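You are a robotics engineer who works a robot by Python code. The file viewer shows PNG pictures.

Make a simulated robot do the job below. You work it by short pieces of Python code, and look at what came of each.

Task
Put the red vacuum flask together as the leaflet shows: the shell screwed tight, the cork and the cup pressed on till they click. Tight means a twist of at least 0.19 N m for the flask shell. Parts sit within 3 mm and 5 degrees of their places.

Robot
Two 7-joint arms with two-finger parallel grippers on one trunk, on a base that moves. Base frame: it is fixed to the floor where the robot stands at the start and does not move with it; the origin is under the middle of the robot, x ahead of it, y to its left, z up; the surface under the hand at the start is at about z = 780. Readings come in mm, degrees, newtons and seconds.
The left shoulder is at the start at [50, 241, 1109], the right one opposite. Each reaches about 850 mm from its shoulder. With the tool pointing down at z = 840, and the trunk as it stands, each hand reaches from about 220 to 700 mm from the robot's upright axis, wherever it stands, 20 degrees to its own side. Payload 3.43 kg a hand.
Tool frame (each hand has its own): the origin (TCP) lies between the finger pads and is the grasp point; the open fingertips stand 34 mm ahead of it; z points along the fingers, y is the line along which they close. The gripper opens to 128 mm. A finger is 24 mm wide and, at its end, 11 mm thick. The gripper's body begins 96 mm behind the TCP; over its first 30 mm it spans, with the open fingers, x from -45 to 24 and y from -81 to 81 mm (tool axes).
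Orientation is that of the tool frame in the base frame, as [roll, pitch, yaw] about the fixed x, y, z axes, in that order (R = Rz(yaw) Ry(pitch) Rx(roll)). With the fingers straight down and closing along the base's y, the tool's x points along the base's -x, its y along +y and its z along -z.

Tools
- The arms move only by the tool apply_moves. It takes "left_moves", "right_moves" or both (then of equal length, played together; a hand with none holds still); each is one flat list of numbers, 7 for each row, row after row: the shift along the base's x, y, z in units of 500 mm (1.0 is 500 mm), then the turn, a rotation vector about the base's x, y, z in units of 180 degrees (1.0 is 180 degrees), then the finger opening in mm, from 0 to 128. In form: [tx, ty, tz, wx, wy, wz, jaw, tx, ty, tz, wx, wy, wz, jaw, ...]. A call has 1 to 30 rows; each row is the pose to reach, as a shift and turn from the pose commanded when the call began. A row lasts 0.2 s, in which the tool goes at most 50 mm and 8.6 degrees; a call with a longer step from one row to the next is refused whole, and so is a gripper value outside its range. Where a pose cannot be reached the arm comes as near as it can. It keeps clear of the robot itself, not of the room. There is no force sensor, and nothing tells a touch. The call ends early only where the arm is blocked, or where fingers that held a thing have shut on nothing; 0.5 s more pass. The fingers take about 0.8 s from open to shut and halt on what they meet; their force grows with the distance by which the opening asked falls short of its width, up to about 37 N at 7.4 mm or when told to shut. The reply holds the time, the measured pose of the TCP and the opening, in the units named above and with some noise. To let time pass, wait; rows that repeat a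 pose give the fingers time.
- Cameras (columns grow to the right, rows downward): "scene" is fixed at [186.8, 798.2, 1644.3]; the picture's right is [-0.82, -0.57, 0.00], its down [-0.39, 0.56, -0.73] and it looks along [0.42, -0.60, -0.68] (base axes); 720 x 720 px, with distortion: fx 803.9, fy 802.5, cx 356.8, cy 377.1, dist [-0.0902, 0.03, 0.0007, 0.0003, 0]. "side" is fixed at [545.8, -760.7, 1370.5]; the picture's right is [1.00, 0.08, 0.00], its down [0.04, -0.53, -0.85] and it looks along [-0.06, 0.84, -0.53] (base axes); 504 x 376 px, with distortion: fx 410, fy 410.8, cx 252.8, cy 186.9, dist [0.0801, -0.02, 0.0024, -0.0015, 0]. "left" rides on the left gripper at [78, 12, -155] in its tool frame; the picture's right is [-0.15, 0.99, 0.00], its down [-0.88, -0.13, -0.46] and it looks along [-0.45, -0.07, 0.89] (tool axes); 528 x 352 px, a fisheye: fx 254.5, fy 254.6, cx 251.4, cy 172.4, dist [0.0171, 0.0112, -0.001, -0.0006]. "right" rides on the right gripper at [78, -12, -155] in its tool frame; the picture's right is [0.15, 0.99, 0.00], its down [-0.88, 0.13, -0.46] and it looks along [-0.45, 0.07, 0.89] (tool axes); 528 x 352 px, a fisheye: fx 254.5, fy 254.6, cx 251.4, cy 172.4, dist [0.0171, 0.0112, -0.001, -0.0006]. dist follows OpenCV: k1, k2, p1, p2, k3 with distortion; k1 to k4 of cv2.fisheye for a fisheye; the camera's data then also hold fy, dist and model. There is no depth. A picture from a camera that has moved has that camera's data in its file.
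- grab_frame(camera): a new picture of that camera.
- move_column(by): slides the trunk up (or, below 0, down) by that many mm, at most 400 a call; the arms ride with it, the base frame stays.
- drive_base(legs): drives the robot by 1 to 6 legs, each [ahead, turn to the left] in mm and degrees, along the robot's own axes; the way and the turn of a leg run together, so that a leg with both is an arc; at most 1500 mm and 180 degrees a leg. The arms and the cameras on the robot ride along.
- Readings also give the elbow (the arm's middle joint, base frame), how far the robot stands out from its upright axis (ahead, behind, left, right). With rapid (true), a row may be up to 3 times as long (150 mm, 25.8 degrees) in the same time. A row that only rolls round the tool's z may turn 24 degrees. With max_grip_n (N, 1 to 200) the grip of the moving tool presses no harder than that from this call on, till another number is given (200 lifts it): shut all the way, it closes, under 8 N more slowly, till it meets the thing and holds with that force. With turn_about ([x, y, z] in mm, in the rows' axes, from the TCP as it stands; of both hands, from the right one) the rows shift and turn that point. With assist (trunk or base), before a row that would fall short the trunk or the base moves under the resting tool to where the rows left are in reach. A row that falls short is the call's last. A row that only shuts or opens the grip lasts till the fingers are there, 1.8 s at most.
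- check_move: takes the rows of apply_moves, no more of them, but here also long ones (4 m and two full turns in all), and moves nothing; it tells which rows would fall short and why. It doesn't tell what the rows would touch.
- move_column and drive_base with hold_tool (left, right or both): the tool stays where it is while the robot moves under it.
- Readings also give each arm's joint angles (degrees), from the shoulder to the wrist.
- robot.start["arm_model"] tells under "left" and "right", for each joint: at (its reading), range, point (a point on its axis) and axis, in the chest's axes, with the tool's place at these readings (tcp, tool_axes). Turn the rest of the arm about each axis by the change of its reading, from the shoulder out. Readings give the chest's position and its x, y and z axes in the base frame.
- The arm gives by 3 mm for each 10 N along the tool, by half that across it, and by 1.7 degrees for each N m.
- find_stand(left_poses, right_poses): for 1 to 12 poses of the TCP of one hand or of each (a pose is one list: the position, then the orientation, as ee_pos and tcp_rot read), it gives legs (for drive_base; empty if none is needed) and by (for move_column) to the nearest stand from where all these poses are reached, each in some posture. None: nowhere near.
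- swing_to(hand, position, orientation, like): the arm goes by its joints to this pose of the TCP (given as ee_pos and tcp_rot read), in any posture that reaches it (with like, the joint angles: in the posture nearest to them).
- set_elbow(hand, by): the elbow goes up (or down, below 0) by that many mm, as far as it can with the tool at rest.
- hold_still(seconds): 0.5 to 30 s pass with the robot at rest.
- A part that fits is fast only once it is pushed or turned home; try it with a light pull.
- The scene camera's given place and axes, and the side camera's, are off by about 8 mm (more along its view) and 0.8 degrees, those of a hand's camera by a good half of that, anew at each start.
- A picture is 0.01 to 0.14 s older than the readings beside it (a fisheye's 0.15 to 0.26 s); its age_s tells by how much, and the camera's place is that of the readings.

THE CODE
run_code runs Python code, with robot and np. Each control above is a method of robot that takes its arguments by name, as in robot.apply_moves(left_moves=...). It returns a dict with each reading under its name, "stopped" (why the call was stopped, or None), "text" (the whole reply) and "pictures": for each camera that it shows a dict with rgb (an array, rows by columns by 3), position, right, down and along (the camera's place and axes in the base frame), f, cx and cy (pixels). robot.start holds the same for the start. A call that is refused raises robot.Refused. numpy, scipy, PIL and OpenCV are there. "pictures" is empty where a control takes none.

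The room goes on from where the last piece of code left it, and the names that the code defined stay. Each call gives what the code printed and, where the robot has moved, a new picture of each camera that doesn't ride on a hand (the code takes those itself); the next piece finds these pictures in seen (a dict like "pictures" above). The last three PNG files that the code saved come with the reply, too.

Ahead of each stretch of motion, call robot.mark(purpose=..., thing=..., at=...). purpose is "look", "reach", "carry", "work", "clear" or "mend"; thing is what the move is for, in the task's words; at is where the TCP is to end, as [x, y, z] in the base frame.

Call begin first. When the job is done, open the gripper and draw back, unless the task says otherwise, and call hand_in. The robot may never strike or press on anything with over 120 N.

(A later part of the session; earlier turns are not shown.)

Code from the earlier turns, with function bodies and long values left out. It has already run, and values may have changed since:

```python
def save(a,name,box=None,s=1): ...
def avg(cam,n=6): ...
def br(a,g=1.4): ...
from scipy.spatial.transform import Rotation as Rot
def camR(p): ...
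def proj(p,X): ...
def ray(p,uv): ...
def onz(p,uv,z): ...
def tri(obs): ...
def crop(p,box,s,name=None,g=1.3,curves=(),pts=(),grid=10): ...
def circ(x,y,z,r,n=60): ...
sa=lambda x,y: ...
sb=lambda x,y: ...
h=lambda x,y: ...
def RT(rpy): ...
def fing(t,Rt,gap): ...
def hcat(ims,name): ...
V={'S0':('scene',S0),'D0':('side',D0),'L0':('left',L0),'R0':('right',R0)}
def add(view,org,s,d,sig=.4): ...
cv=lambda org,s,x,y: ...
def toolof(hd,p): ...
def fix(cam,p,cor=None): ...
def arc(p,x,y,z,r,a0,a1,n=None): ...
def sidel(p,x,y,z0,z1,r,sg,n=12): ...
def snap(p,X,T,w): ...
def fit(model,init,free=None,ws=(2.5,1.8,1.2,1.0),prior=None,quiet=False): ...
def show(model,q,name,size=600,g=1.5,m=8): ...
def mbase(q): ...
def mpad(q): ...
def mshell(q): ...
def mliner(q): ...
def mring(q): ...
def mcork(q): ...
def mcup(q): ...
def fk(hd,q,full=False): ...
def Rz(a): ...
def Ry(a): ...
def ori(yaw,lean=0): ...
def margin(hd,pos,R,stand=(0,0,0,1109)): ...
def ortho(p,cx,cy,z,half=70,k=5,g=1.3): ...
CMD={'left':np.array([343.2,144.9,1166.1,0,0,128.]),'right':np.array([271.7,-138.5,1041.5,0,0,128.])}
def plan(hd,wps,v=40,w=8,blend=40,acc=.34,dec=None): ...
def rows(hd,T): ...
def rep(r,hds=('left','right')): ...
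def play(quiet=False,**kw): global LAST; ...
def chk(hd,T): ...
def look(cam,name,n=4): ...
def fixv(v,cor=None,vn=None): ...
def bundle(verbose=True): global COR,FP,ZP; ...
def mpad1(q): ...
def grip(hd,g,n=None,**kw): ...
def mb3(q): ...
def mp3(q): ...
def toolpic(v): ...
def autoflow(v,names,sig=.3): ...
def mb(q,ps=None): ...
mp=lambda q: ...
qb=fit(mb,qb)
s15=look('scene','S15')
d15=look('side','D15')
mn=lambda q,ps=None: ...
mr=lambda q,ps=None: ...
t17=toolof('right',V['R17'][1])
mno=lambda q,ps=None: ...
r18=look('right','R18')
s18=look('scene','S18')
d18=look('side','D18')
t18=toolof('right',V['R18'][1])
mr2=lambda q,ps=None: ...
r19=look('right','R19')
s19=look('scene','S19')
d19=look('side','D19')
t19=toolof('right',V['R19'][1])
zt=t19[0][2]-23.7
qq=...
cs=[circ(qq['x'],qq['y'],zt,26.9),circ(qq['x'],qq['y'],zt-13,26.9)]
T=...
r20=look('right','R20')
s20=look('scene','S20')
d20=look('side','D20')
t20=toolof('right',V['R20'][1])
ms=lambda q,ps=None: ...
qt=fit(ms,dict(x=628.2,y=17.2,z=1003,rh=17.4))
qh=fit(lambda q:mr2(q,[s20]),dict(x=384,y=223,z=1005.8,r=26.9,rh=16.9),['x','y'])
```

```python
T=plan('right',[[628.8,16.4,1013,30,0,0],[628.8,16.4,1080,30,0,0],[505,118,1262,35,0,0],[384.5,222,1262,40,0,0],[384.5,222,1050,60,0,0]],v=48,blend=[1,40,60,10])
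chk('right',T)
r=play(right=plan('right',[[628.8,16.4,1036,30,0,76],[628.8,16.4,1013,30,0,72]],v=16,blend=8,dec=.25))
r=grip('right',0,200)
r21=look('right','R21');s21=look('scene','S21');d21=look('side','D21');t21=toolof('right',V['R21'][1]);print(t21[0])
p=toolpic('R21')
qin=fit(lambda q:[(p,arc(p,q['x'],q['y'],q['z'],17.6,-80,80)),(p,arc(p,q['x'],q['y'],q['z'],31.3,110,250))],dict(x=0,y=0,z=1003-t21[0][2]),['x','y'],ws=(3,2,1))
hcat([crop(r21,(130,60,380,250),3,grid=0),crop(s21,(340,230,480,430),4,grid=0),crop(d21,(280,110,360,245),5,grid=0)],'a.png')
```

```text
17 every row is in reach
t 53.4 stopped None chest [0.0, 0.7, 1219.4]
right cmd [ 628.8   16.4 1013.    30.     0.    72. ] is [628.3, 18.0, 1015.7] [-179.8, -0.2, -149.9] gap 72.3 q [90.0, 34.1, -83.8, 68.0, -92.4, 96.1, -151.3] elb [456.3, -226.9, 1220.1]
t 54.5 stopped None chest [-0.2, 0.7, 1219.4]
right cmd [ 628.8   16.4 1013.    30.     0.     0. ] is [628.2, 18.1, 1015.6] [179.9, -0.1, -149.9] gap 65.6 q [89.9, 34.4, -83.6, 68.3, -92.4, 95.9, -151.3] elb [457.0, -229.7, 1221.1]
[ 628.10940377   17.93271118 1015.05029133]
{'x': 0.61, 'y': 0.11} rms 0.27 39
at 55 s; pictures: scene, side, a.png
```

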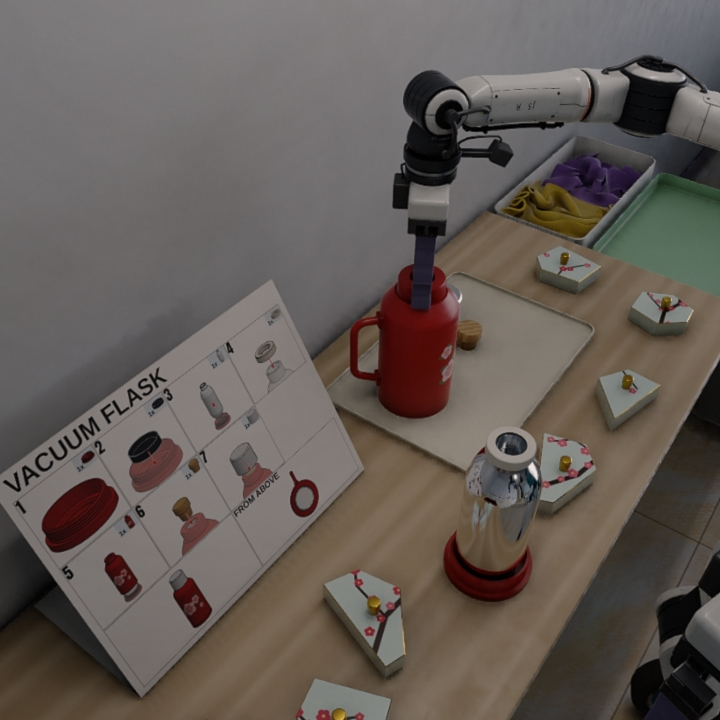

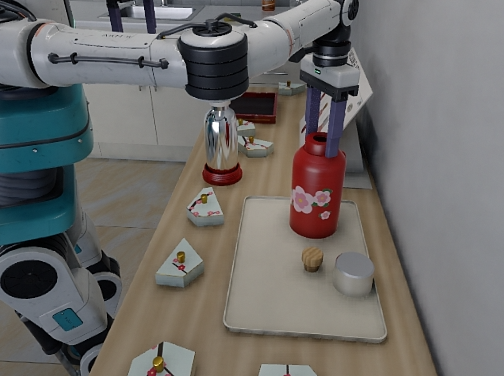

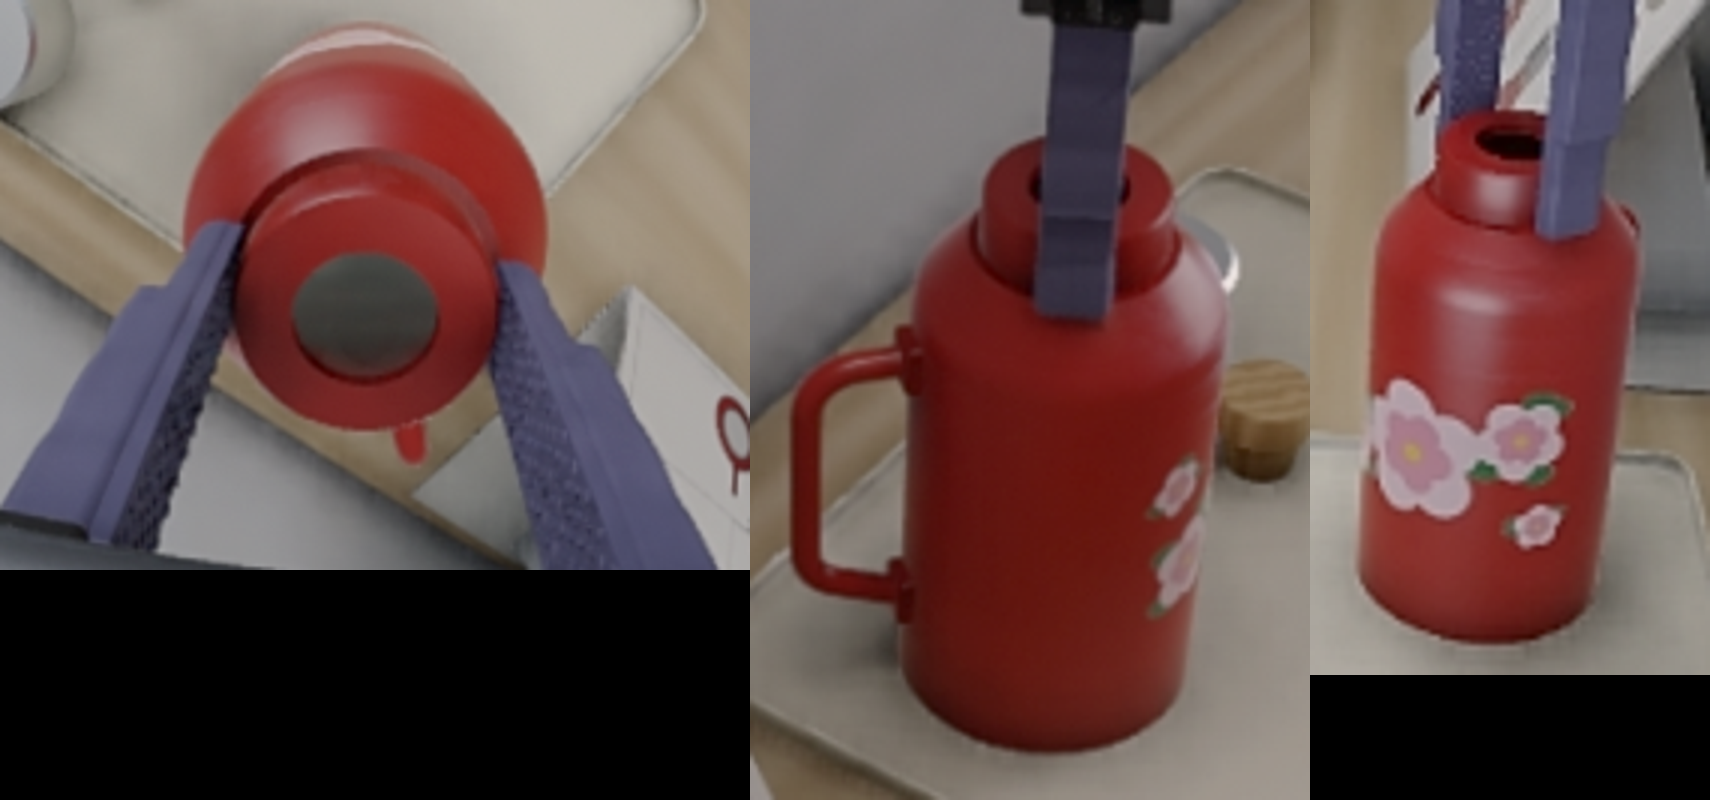

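```python
r21=look('right','R21');t21=toolof('right',V['R21'][1]);print(t21[0])
r17=fixv('R17')
hcat([crop(r21,(190,120,235,175),10,g=1.8,curves=fing(*t21,65.6+2.1)),crop(r21,(280,135,325,190),10,g=1.8,curves=fing(*t21,65.6+2.1)),crop(r17,(190,120,235,175),10,g=1.8,curves=fing(*t17,53.7+2.1)),crop(r17,(275,135,320,190),10,g=1.8,curves=fing(*t17,53.7+2.1))],'a.png')
cs=[circ(628.1,17.1,1003,31.2),circ(628.1,17.1,980,35)]
hcat([crop(s15,(380,255,465,330),8,g=1.9,curves=cs,grid=0),crop(d15,(292,125,350,170),10,g=1.6,curves=cs,grid=0),crop(d21,(292,125,350,170),10,g=1.6,grid=0)],'b.png')
r11=fixv('R11');crop(r11,(400,160,485,245),10,'c.png',g=1.6,curves=cs,grid=0)
```

```text
[ 628.10940377   17.93271118 1015.05029133]
at 55 s; pictures: a.png, b.png, c.png
```

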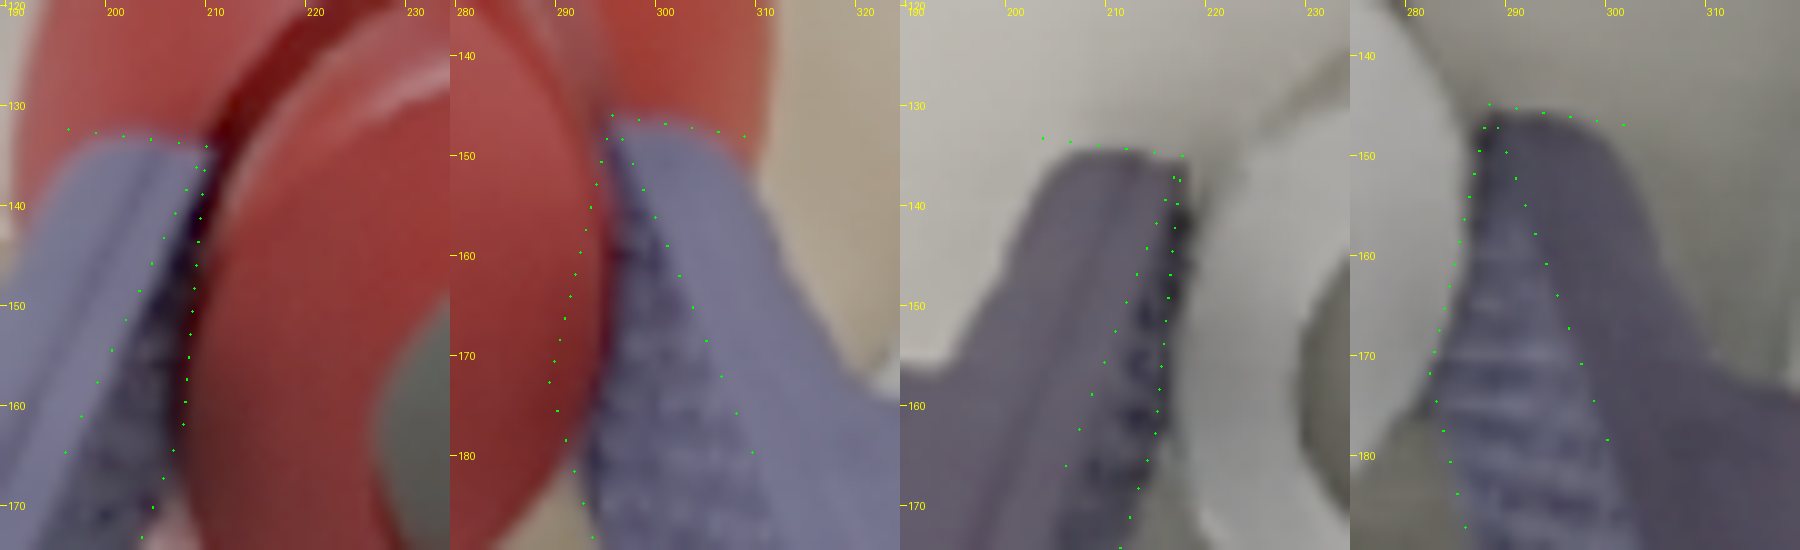

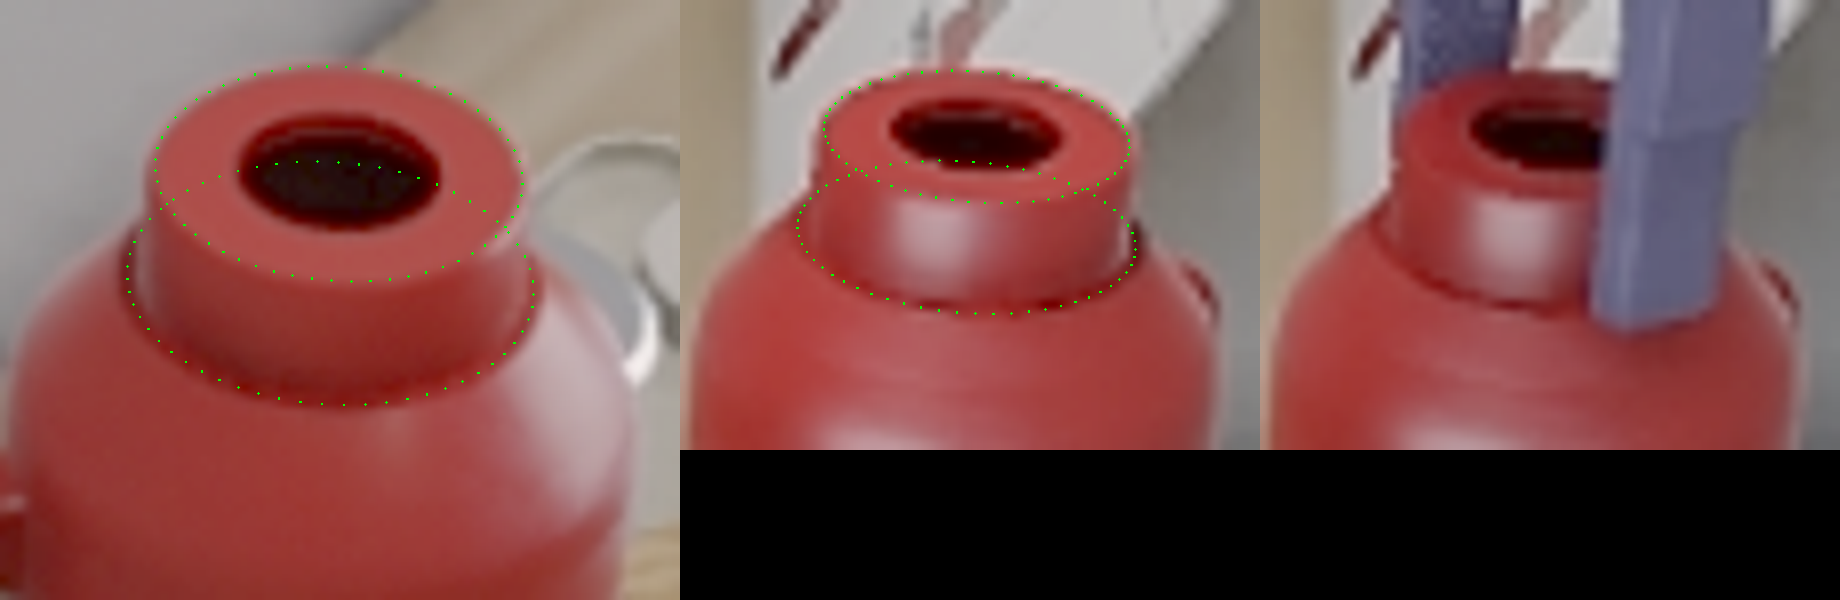

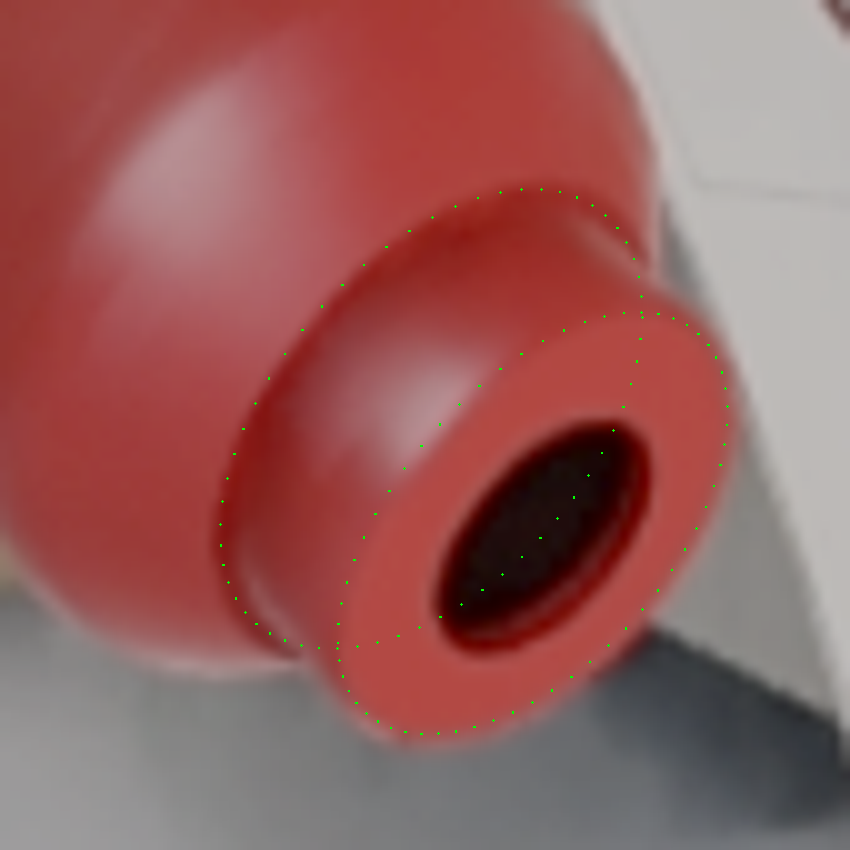

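```python
T=plan('right',[[628.8,16.4,1090,30,0,0],[520,108,1264,36,0,0],[384.8,222,1264,42,0,0],[384.8,222,1250,43,0,0]],v=38,blend=[50,70,14],acc=.25,dec=.2)
chk('right',T)
robot.mark(purpose='carry',thing='flask shell over the liner onto the base',at=[384,222,1030])
r=play(right=T)
r22=look('right','R22');s22=look('scene','S22');d22=look('side','D22');t,Rt=toolof('right',V['R22'][1]);print(t)
ax=t21[0][:2]+(Rz(30)@[.6,.1,0])[:2]
sh0=[circ(*ax,782,55.2),circ(*ax,940,55.2),circ(*ax,1003,31.2)]
cs=[(c-t21[0])@t21[1]@Rt.T+t for c in sh0];print([c.mean(0).round(1) for c in cs])
hcat([crop(s22,(420,200,640,610),2,grid=0,curves=cs),crop(d22,(170,0,290,195),4,grid=0,curves=cs),crop(r22,(150,40,350,240),4,grid=0,curves=cs)],'a.png')
```

```text
16 every row is in reach
t 58.1 stopped None chest [0.3, 0.8, 1219.5]
right cmd [ 384.8  222.  1250.    43.     0.     0. ] is [384.2, 222.9, 1250.4] [180.0, -0.1, -137.0] gap 65.6 q [124.6, -1.7, -90.5, 58.7, -58.9, 105.9, -133.1] elb [365.6, -59.9, 1392.8]
[ 383.0932412   222.99781045 1251.17846411]
[array([ 383.1,  223.5, 1018.1]), array([ 383.3,  223.5, 1176.1]), array([ 383.4,  223.5, 1239.1])]
at 58 s; pictures: scene, side, a.png
```

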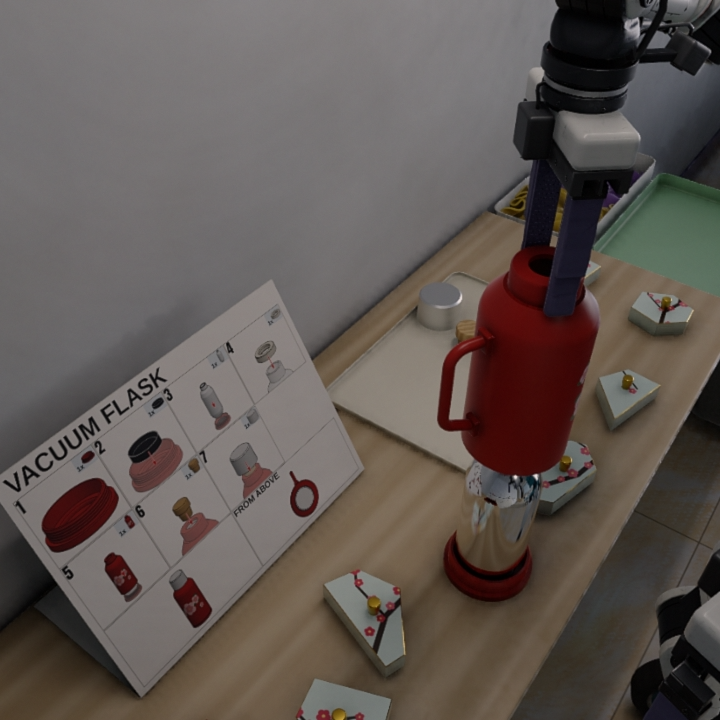

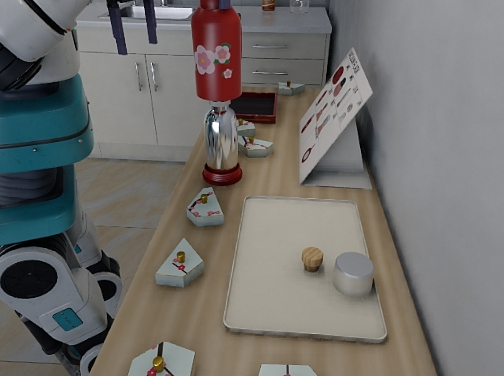

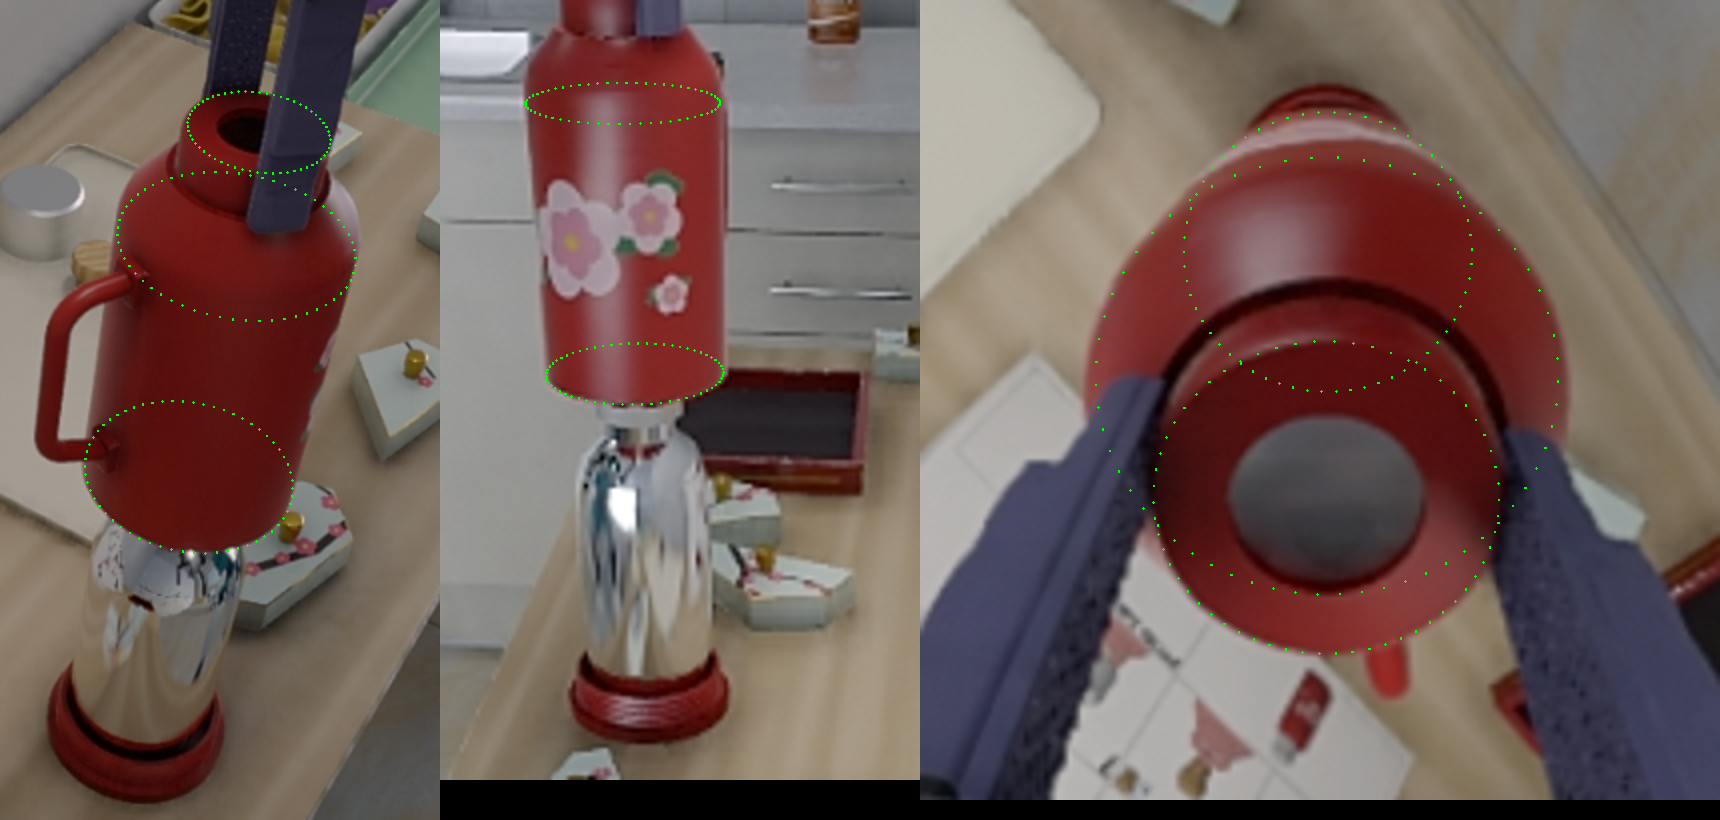

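```python
T=plan('right',[[385,221.5,1051,80,0,0]],v=24,acc=.34,dec=.2)
chk('right',T)
r=play(right=T);print([x for x in r['text'].split('\n') if 'allow' in x])
r23=look('right','R23');s23=look('scene','S23');d23=look('side','D23');t,Rt=toolof('right',V['R23'][1]);print(t)
cs=[(c-t21[0])@t21[1]@Rt.T+t for c in sh0];print([c.mean(0).round(1) for c in cs])
c0=cs[0].mean(0)
def mbot(q,ps): return [(p,arc(p,q['x'],q['y'],q['z'],55.3,-85,85)) for p in ps]+[(p,sidel(p,q['x'],q['y'],q['z']+3,q['z']+40,55.3,sg)) for p in ps for sg in(-1,1)]
qq=fit(lambda q:mbot(q,[s23,d23]),dict(x=c0[0],y=c0[1],z=c0[2]),ws=(1.5,1.2,1))
qf=fit(lambda q:[(p,arc(p,q['x'],q['y'],779.24,55.5,-85,85)) for p in(s23,d23)],dict(x=383.7,y=222.4))
qf2=fit(lambda q:[(p,arc(p,q['x'],q['y'],779.24,55.5,-60,60)) for p in(r23,)],dict(x=383.7,y=222.4))
cs.append(circ(qb['x'],qb['y'],779.3,55.5))
hcat([crop(s23,(430,490,560,610),6,grid=0,curves=cs,g=1.7),crop(d23,(190,135,255,195),8,grid=0,curves=cs),crop(r23,(190,50,310,200),5,grid=0,curves=cs)],'a.png')
```

```text
12 every row is in reach
t 60.8 stopped None chest [0.3, 0.9, 1219.0]
right cmd [ 385.   221.5 1051.    80.     0.     0. ] is [385.1, 221.3, 1051.6] [180.0, -0.2, -99.8] gap 65.6 q [106.0, 4.5, -97.7, 81.7, -73.2, 86.4, -159.5] elb [418.6, -76.2, 1300.4]
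["right joints allow a turn about the tool's z of: [320.0, -10.0]"]
[ 383.50683276  222.49963859 1051.70471106]
[array([383.4, 222.4, 818.7]), array([383.5, 222.9, 976.7]), array([ 383.5,  223.1, 1039.7])]
{'x': 383.63, 'y': 222.95, 'z': 818.67} rms 0.27 91
{'x': 383.51, 'y': 222.39} rms 0.26 44
{'x': 384.33, 'y': 223.16} rms 0.28 14
at 61 s; pictures: scene, side, a.png
```

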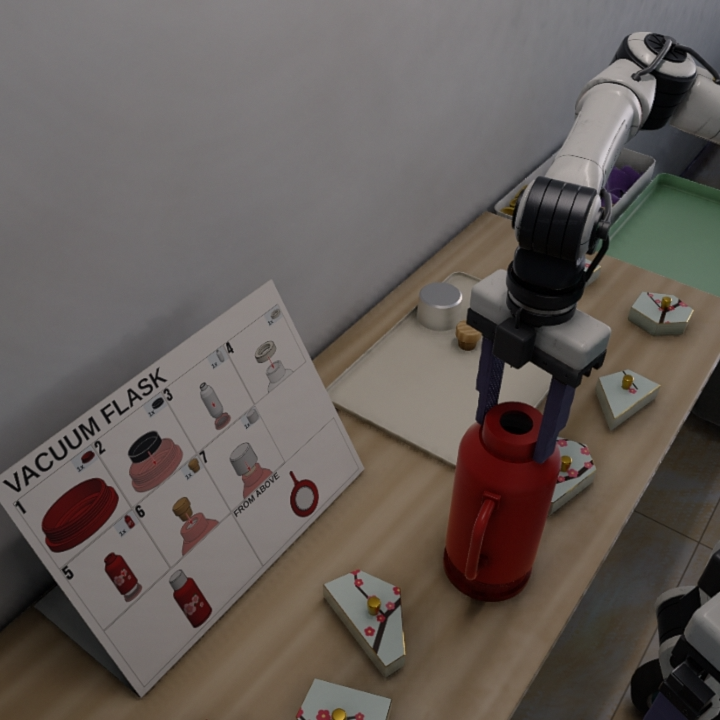

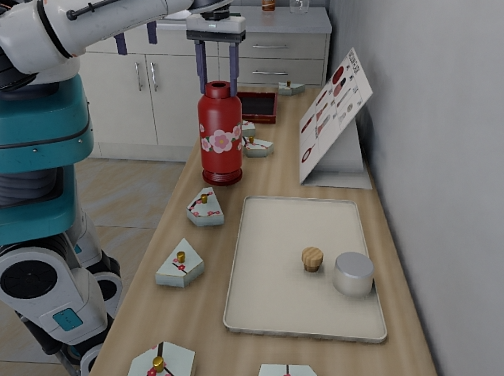

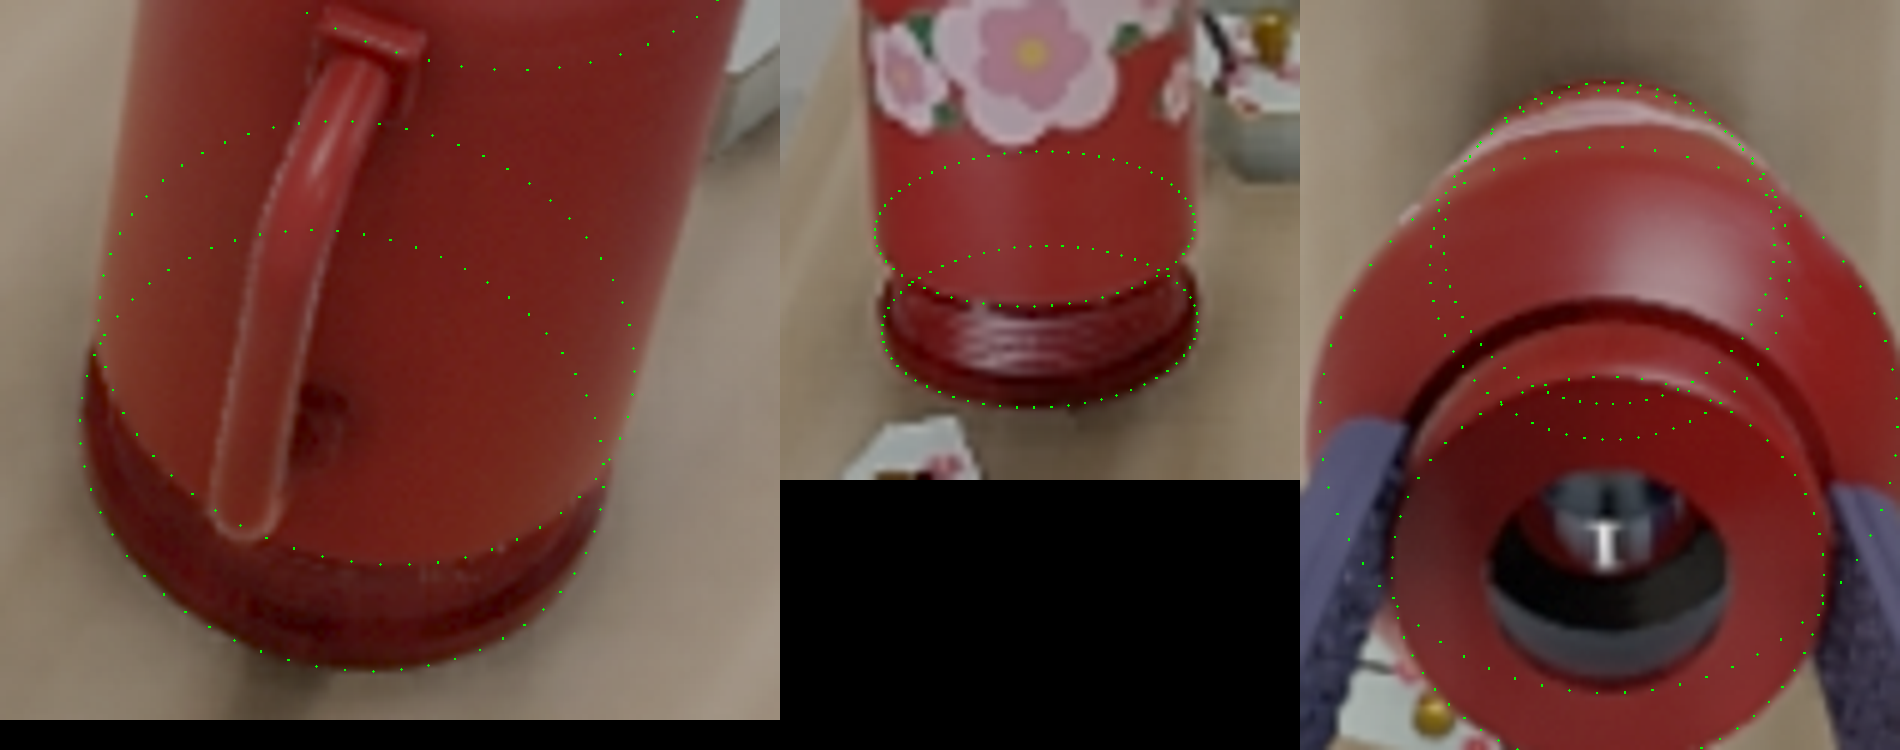

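```python
NV=[24]
def meas(pic=True,z=None):
    n=NV[0];NV[0]+=1
    rr=look('right','R%d'%n);ss=look('scene','S%d'%n);dd=look('side','D%d'%n);t,Rt=toolof('right',V['R%d'%n][1])
    e=Rot.from_matrix(Rt@ori(CMD['right'][3],CMD['right'][4]).T).as_rotvec(degrees=True)
    print(n,'cam-derived',t.round(2),'err',(t-CMD['right'][:3]).round(2),'rot err',e.round(2))
    qf=fit(lambda q:[(p,arc(p,q['x'],q['y'],779.24,55.5,-85,85)) for p in(ss,dd)],dict(x=AX[0],y=AX[1]))
    AX[:]=qf['x'],qf['y']
    if pic: hcat([crop(ss,(430,500,560,610),6,grid=0,g=1.9),crop(dd,(195,150,250,192),11,grid=0,g=1.7),crop(rr,(200,110,305,215),5,grid=0)],'a.png')
    return rr,ss,dd
AX=np.array([383.6,222.4])
r=play(right=plan('right',[[385,221.2,1036,80,0,0]],v=4,acc=.5,dec=.5))
_=meas()
```

```text
t 62.1 stopped None chest [0.2, 0.9, 1219.0]
right cmd [ 385.   221.2 1036.    80.     0.     0. ] is [384.6, 221.6, 1036.8] [179.9, -0.2, -100.0] gap 65.6 q [104.6, 4.7, -98.6, 82.3, -74.4, 85.0, -159.3] elb [421.6, -75.0, 1293.9]
24 cam-derived [ 384.49  221.12 1037.57] err [-0.51 -0.08  1.57] rot err [-0.24  0.19  0.21]
{'x': 383.59, 'y': 222.4} rms 0.29 44
at 62 s; pictures: scene, side, a.png
```

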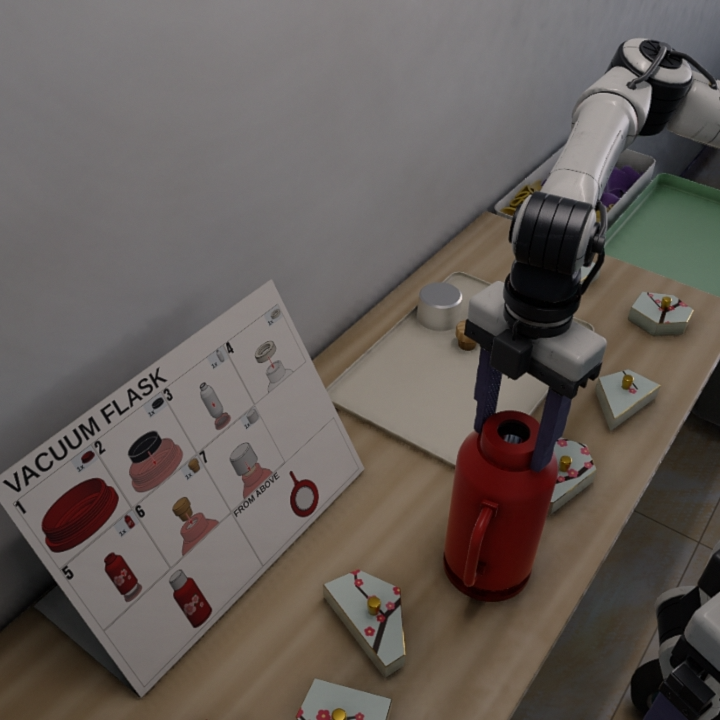

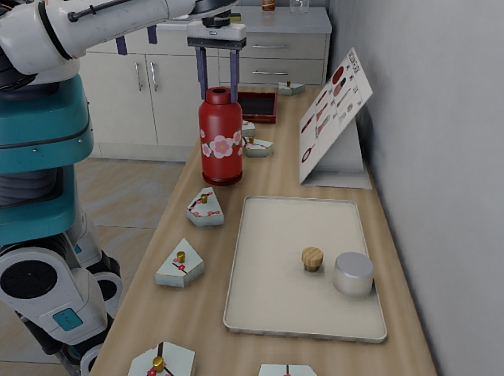

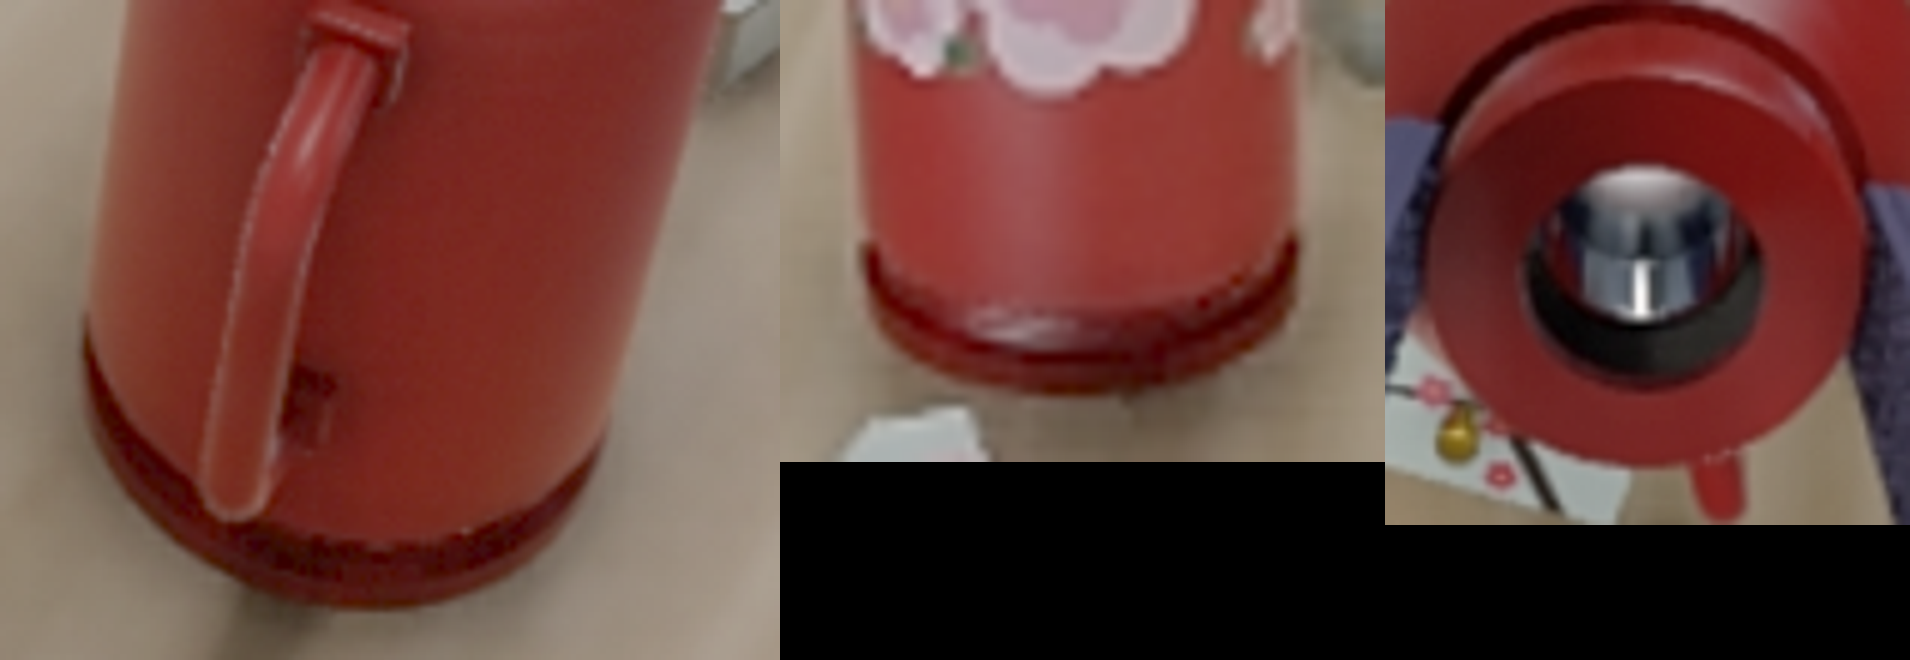

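```python
r=play(right=plan('right',[[385,221.4,1026,80,0,0]],v=3.4,acc=.5,dec=.5))
_=meas()
```

```text
t 63.2 stopped None chest [-0.4, 0.3, 1219.2]
right cmd [ 385.   221.4 1026.    80.     0.     0. ] is [383.9, 223.0, 1030.2] [-179.9, -0.1, -99.9] gap 65.6 q [104.1, 4.7, -98.9, 82.6, -75.1, 84.5, -159.0] elb [423.9, -74.5, 1288.7]
25 cam-derived [ 384.93  221.64 1032.03] err [-0.07  0.24  6.03] rot err [-0.2  -0.08  0.13]
{'x': 384.34, 'y': 222.19} rms 0.23 43
at 63 s; pictures: scene, side, a.png
```

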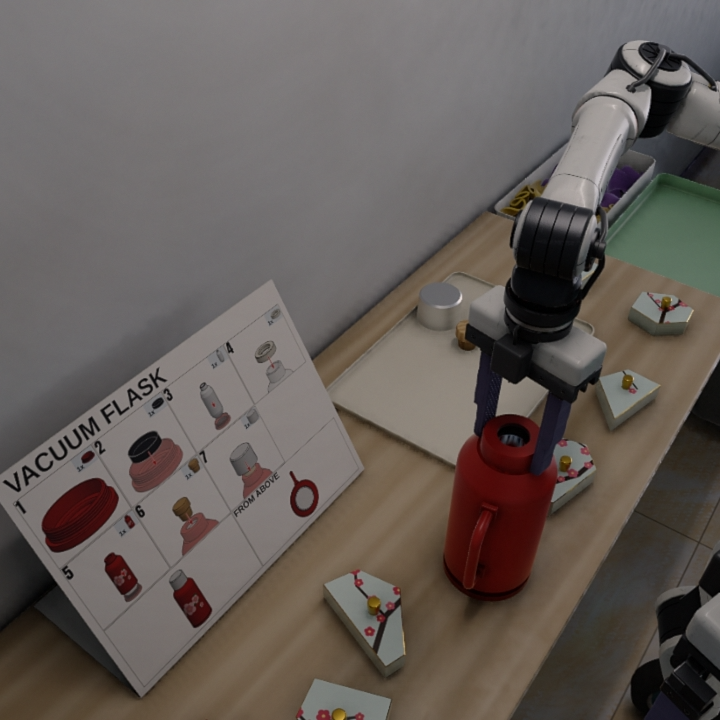

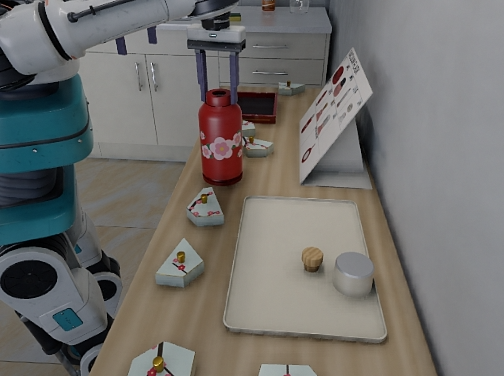

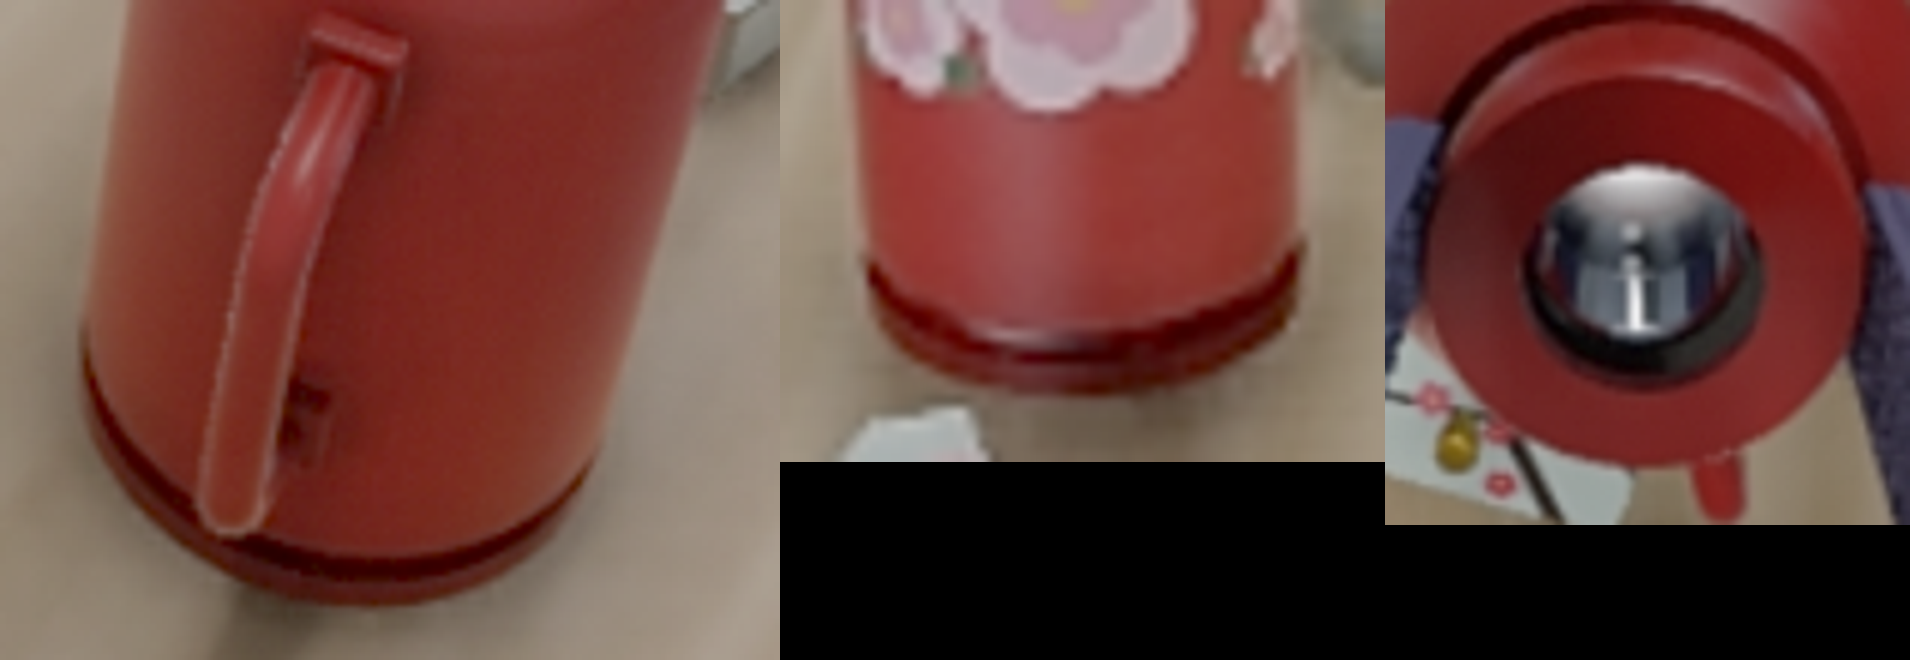

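```python
def shz(n,z0):
    ss,dd=fixv('S%d'%n),fixv('D%d'%n)
    q=fit(lambda q:[(p,arc(p,q['x'],q['y'],779.24,55.5,-85,85)) for p in(ss,dd)],dict(x=AX[0],y=AX[1]),quiet=True)
    a=fit(lambda q:[(p,arc(p,q['x'],q['y'],q['z'],55.3,-70,70,30)) for p in(ss,dd)],{**q,'z':z0},['z'],ws=(1.5,1.2,1),quiet=True)
    b=fit(lambda q:[(p,arc(p,q['x'],q['y'],q['z'],17.6,0,352)) for p in(ss,dd)]+[(p,arc(p,q['x'],q['y'],q['z'],31.3,120,240)) for p in(ss,dd)],{**q,'z':a['z']+221},quiet=True)
    print(n,'bottom',round(a['z'],2),'top',{k:round(float(v),2) for k,v in b.items()})
shz(24,804);shz(25,798)
def turn(da,dz,w=15,**kw):
    p=CMD['right'].copy();p[3]+=da;p[2]+=dz
    T=plan('right',[p],w=w,acc=.4,dec=.4)
    try: return play(right=T,**kw)
    except robot.Refused as e:
        print('refused',e); return play(right=plan('right',[p],w=8.4,acc=.5,dec=.5),**kw)
robot.mark(purpose='work',thing='screw the flask shell onto the base',at=[385,221,1023])
r=turn(-160,-2.5)
_=meas();shz(26,796)
```

```text
24 bottom 803.44 top {'x': 385.02, 'y': 222.43, 'z': 1024.47}
25 bottom 797.81 top {'x': 384.51, 'y': 222.17, 'z': 1019.14}
t 66.1 stopped None chest [-1.1, -0.6, 1219.6]
right cmd [ 385.   221.4 1023.5  -80.     0.     0. ] is [383.2, 222.1, 1029.8] [-179.9, -0.1, 100.0] gap 65.6 q [115.5, 1.2, -114.0, 82.5, -60.2, 72.5, -3.8] elb [399.9, -64.2, 1346.6]
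26 cam-derived [ 385.2   222.57 1030.02] err [0.2  1.17 6.52] rot err [0.21 0.02 0.16]
{'x': 384.29, 'y': 222.31} rms 0.25 43
26 bottom 796.24 top {'x': 384.47, 'y': 222.21, 'z': 1017.44}
at 66 s; pictures: scene, side, a.png
```

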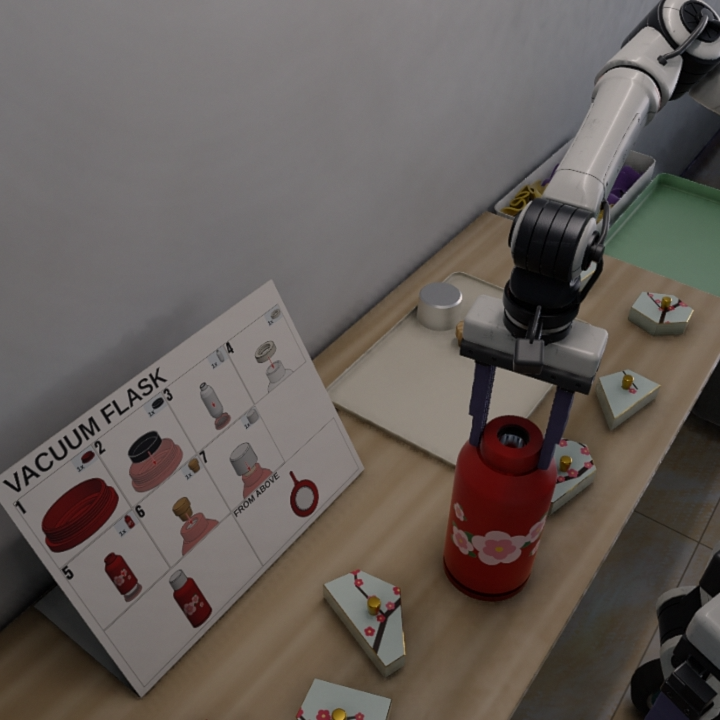

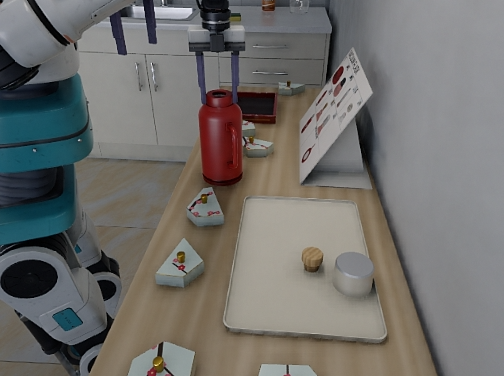

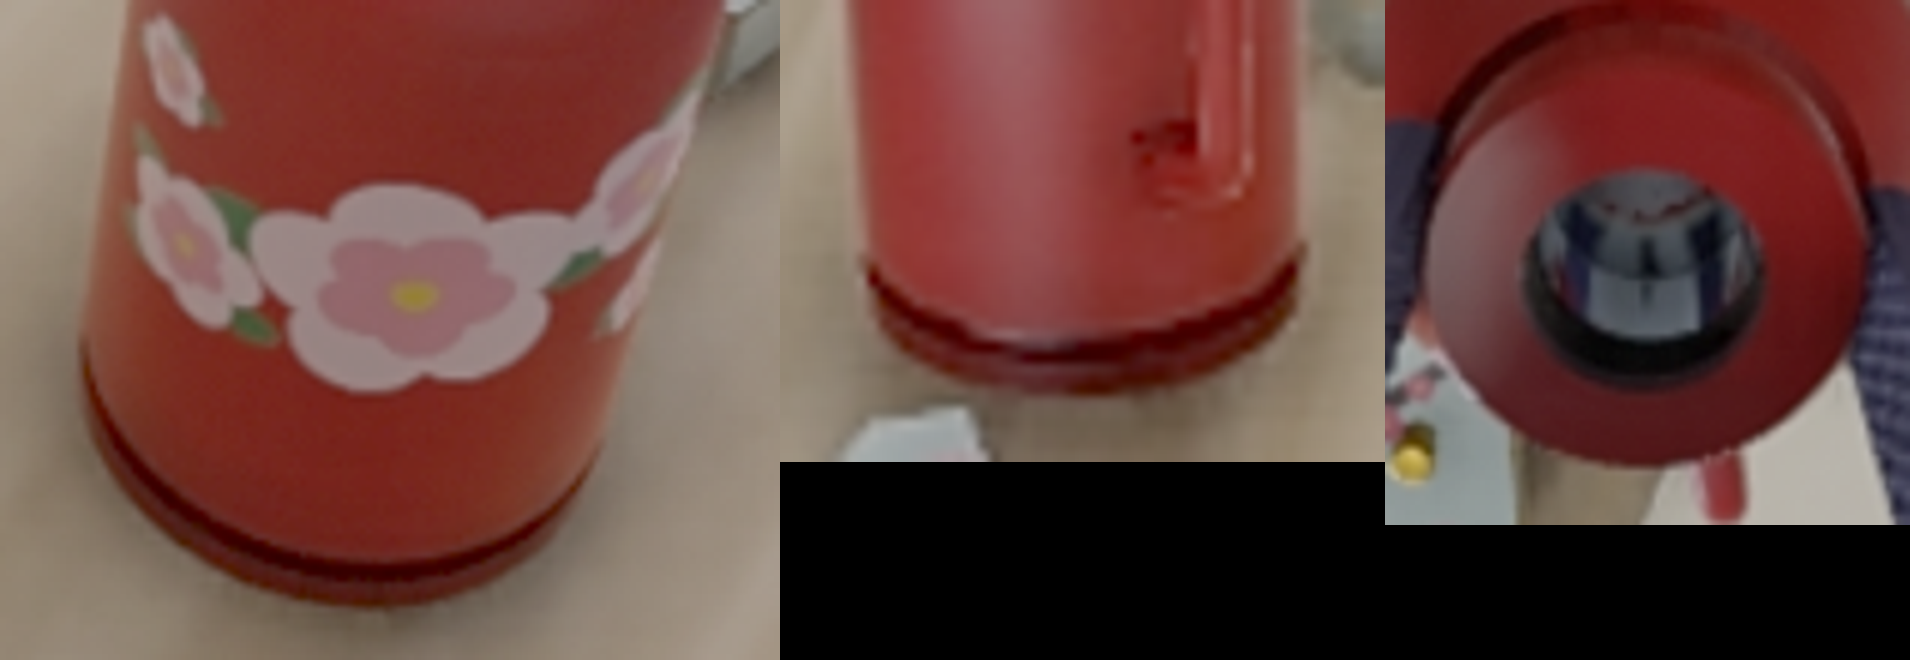

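```python
p=CMD['right'].copy();p[3]-=165;p[2]-=1.8
chk('right',plan('right',[p],w=15))
r=turn(-165,-1.8);print([x for x in r['text'].split('\n') if 'allow' in x])
_=meas();shz(27,794.4)
```

```text
13 every row is in reach
t 69.0 stopped None chest [-1.1, -0.6, 1219.5]
right cmd [ 385.   221.4 1021.7 -245.     0.     0. ] is [384.4, 222.0, 1029.1] [180.0, -0.1, -64.9] gap 65.6 q [128.2, -7.2, -131.5, 82.6, -38.4, 60.5, 150.2] elb [348.0, -44.2, 1395.6]
["right joints allow a turn about the tool's z of: [30.0, -340.0]"]
27 cam-derived [ 384.12  221.93 1028.83] err [-0.88  0.53  7.13] rot err [-0.15 -0.13  0.13]
{'x': 383.97, 'y': 222.31} rms 0.29 40
27 bottom 794.54 top {'x': 383.34, 'y': 225.77, 'z': 1019.21}
at 69 s; pictures: scene, side, a.png
```

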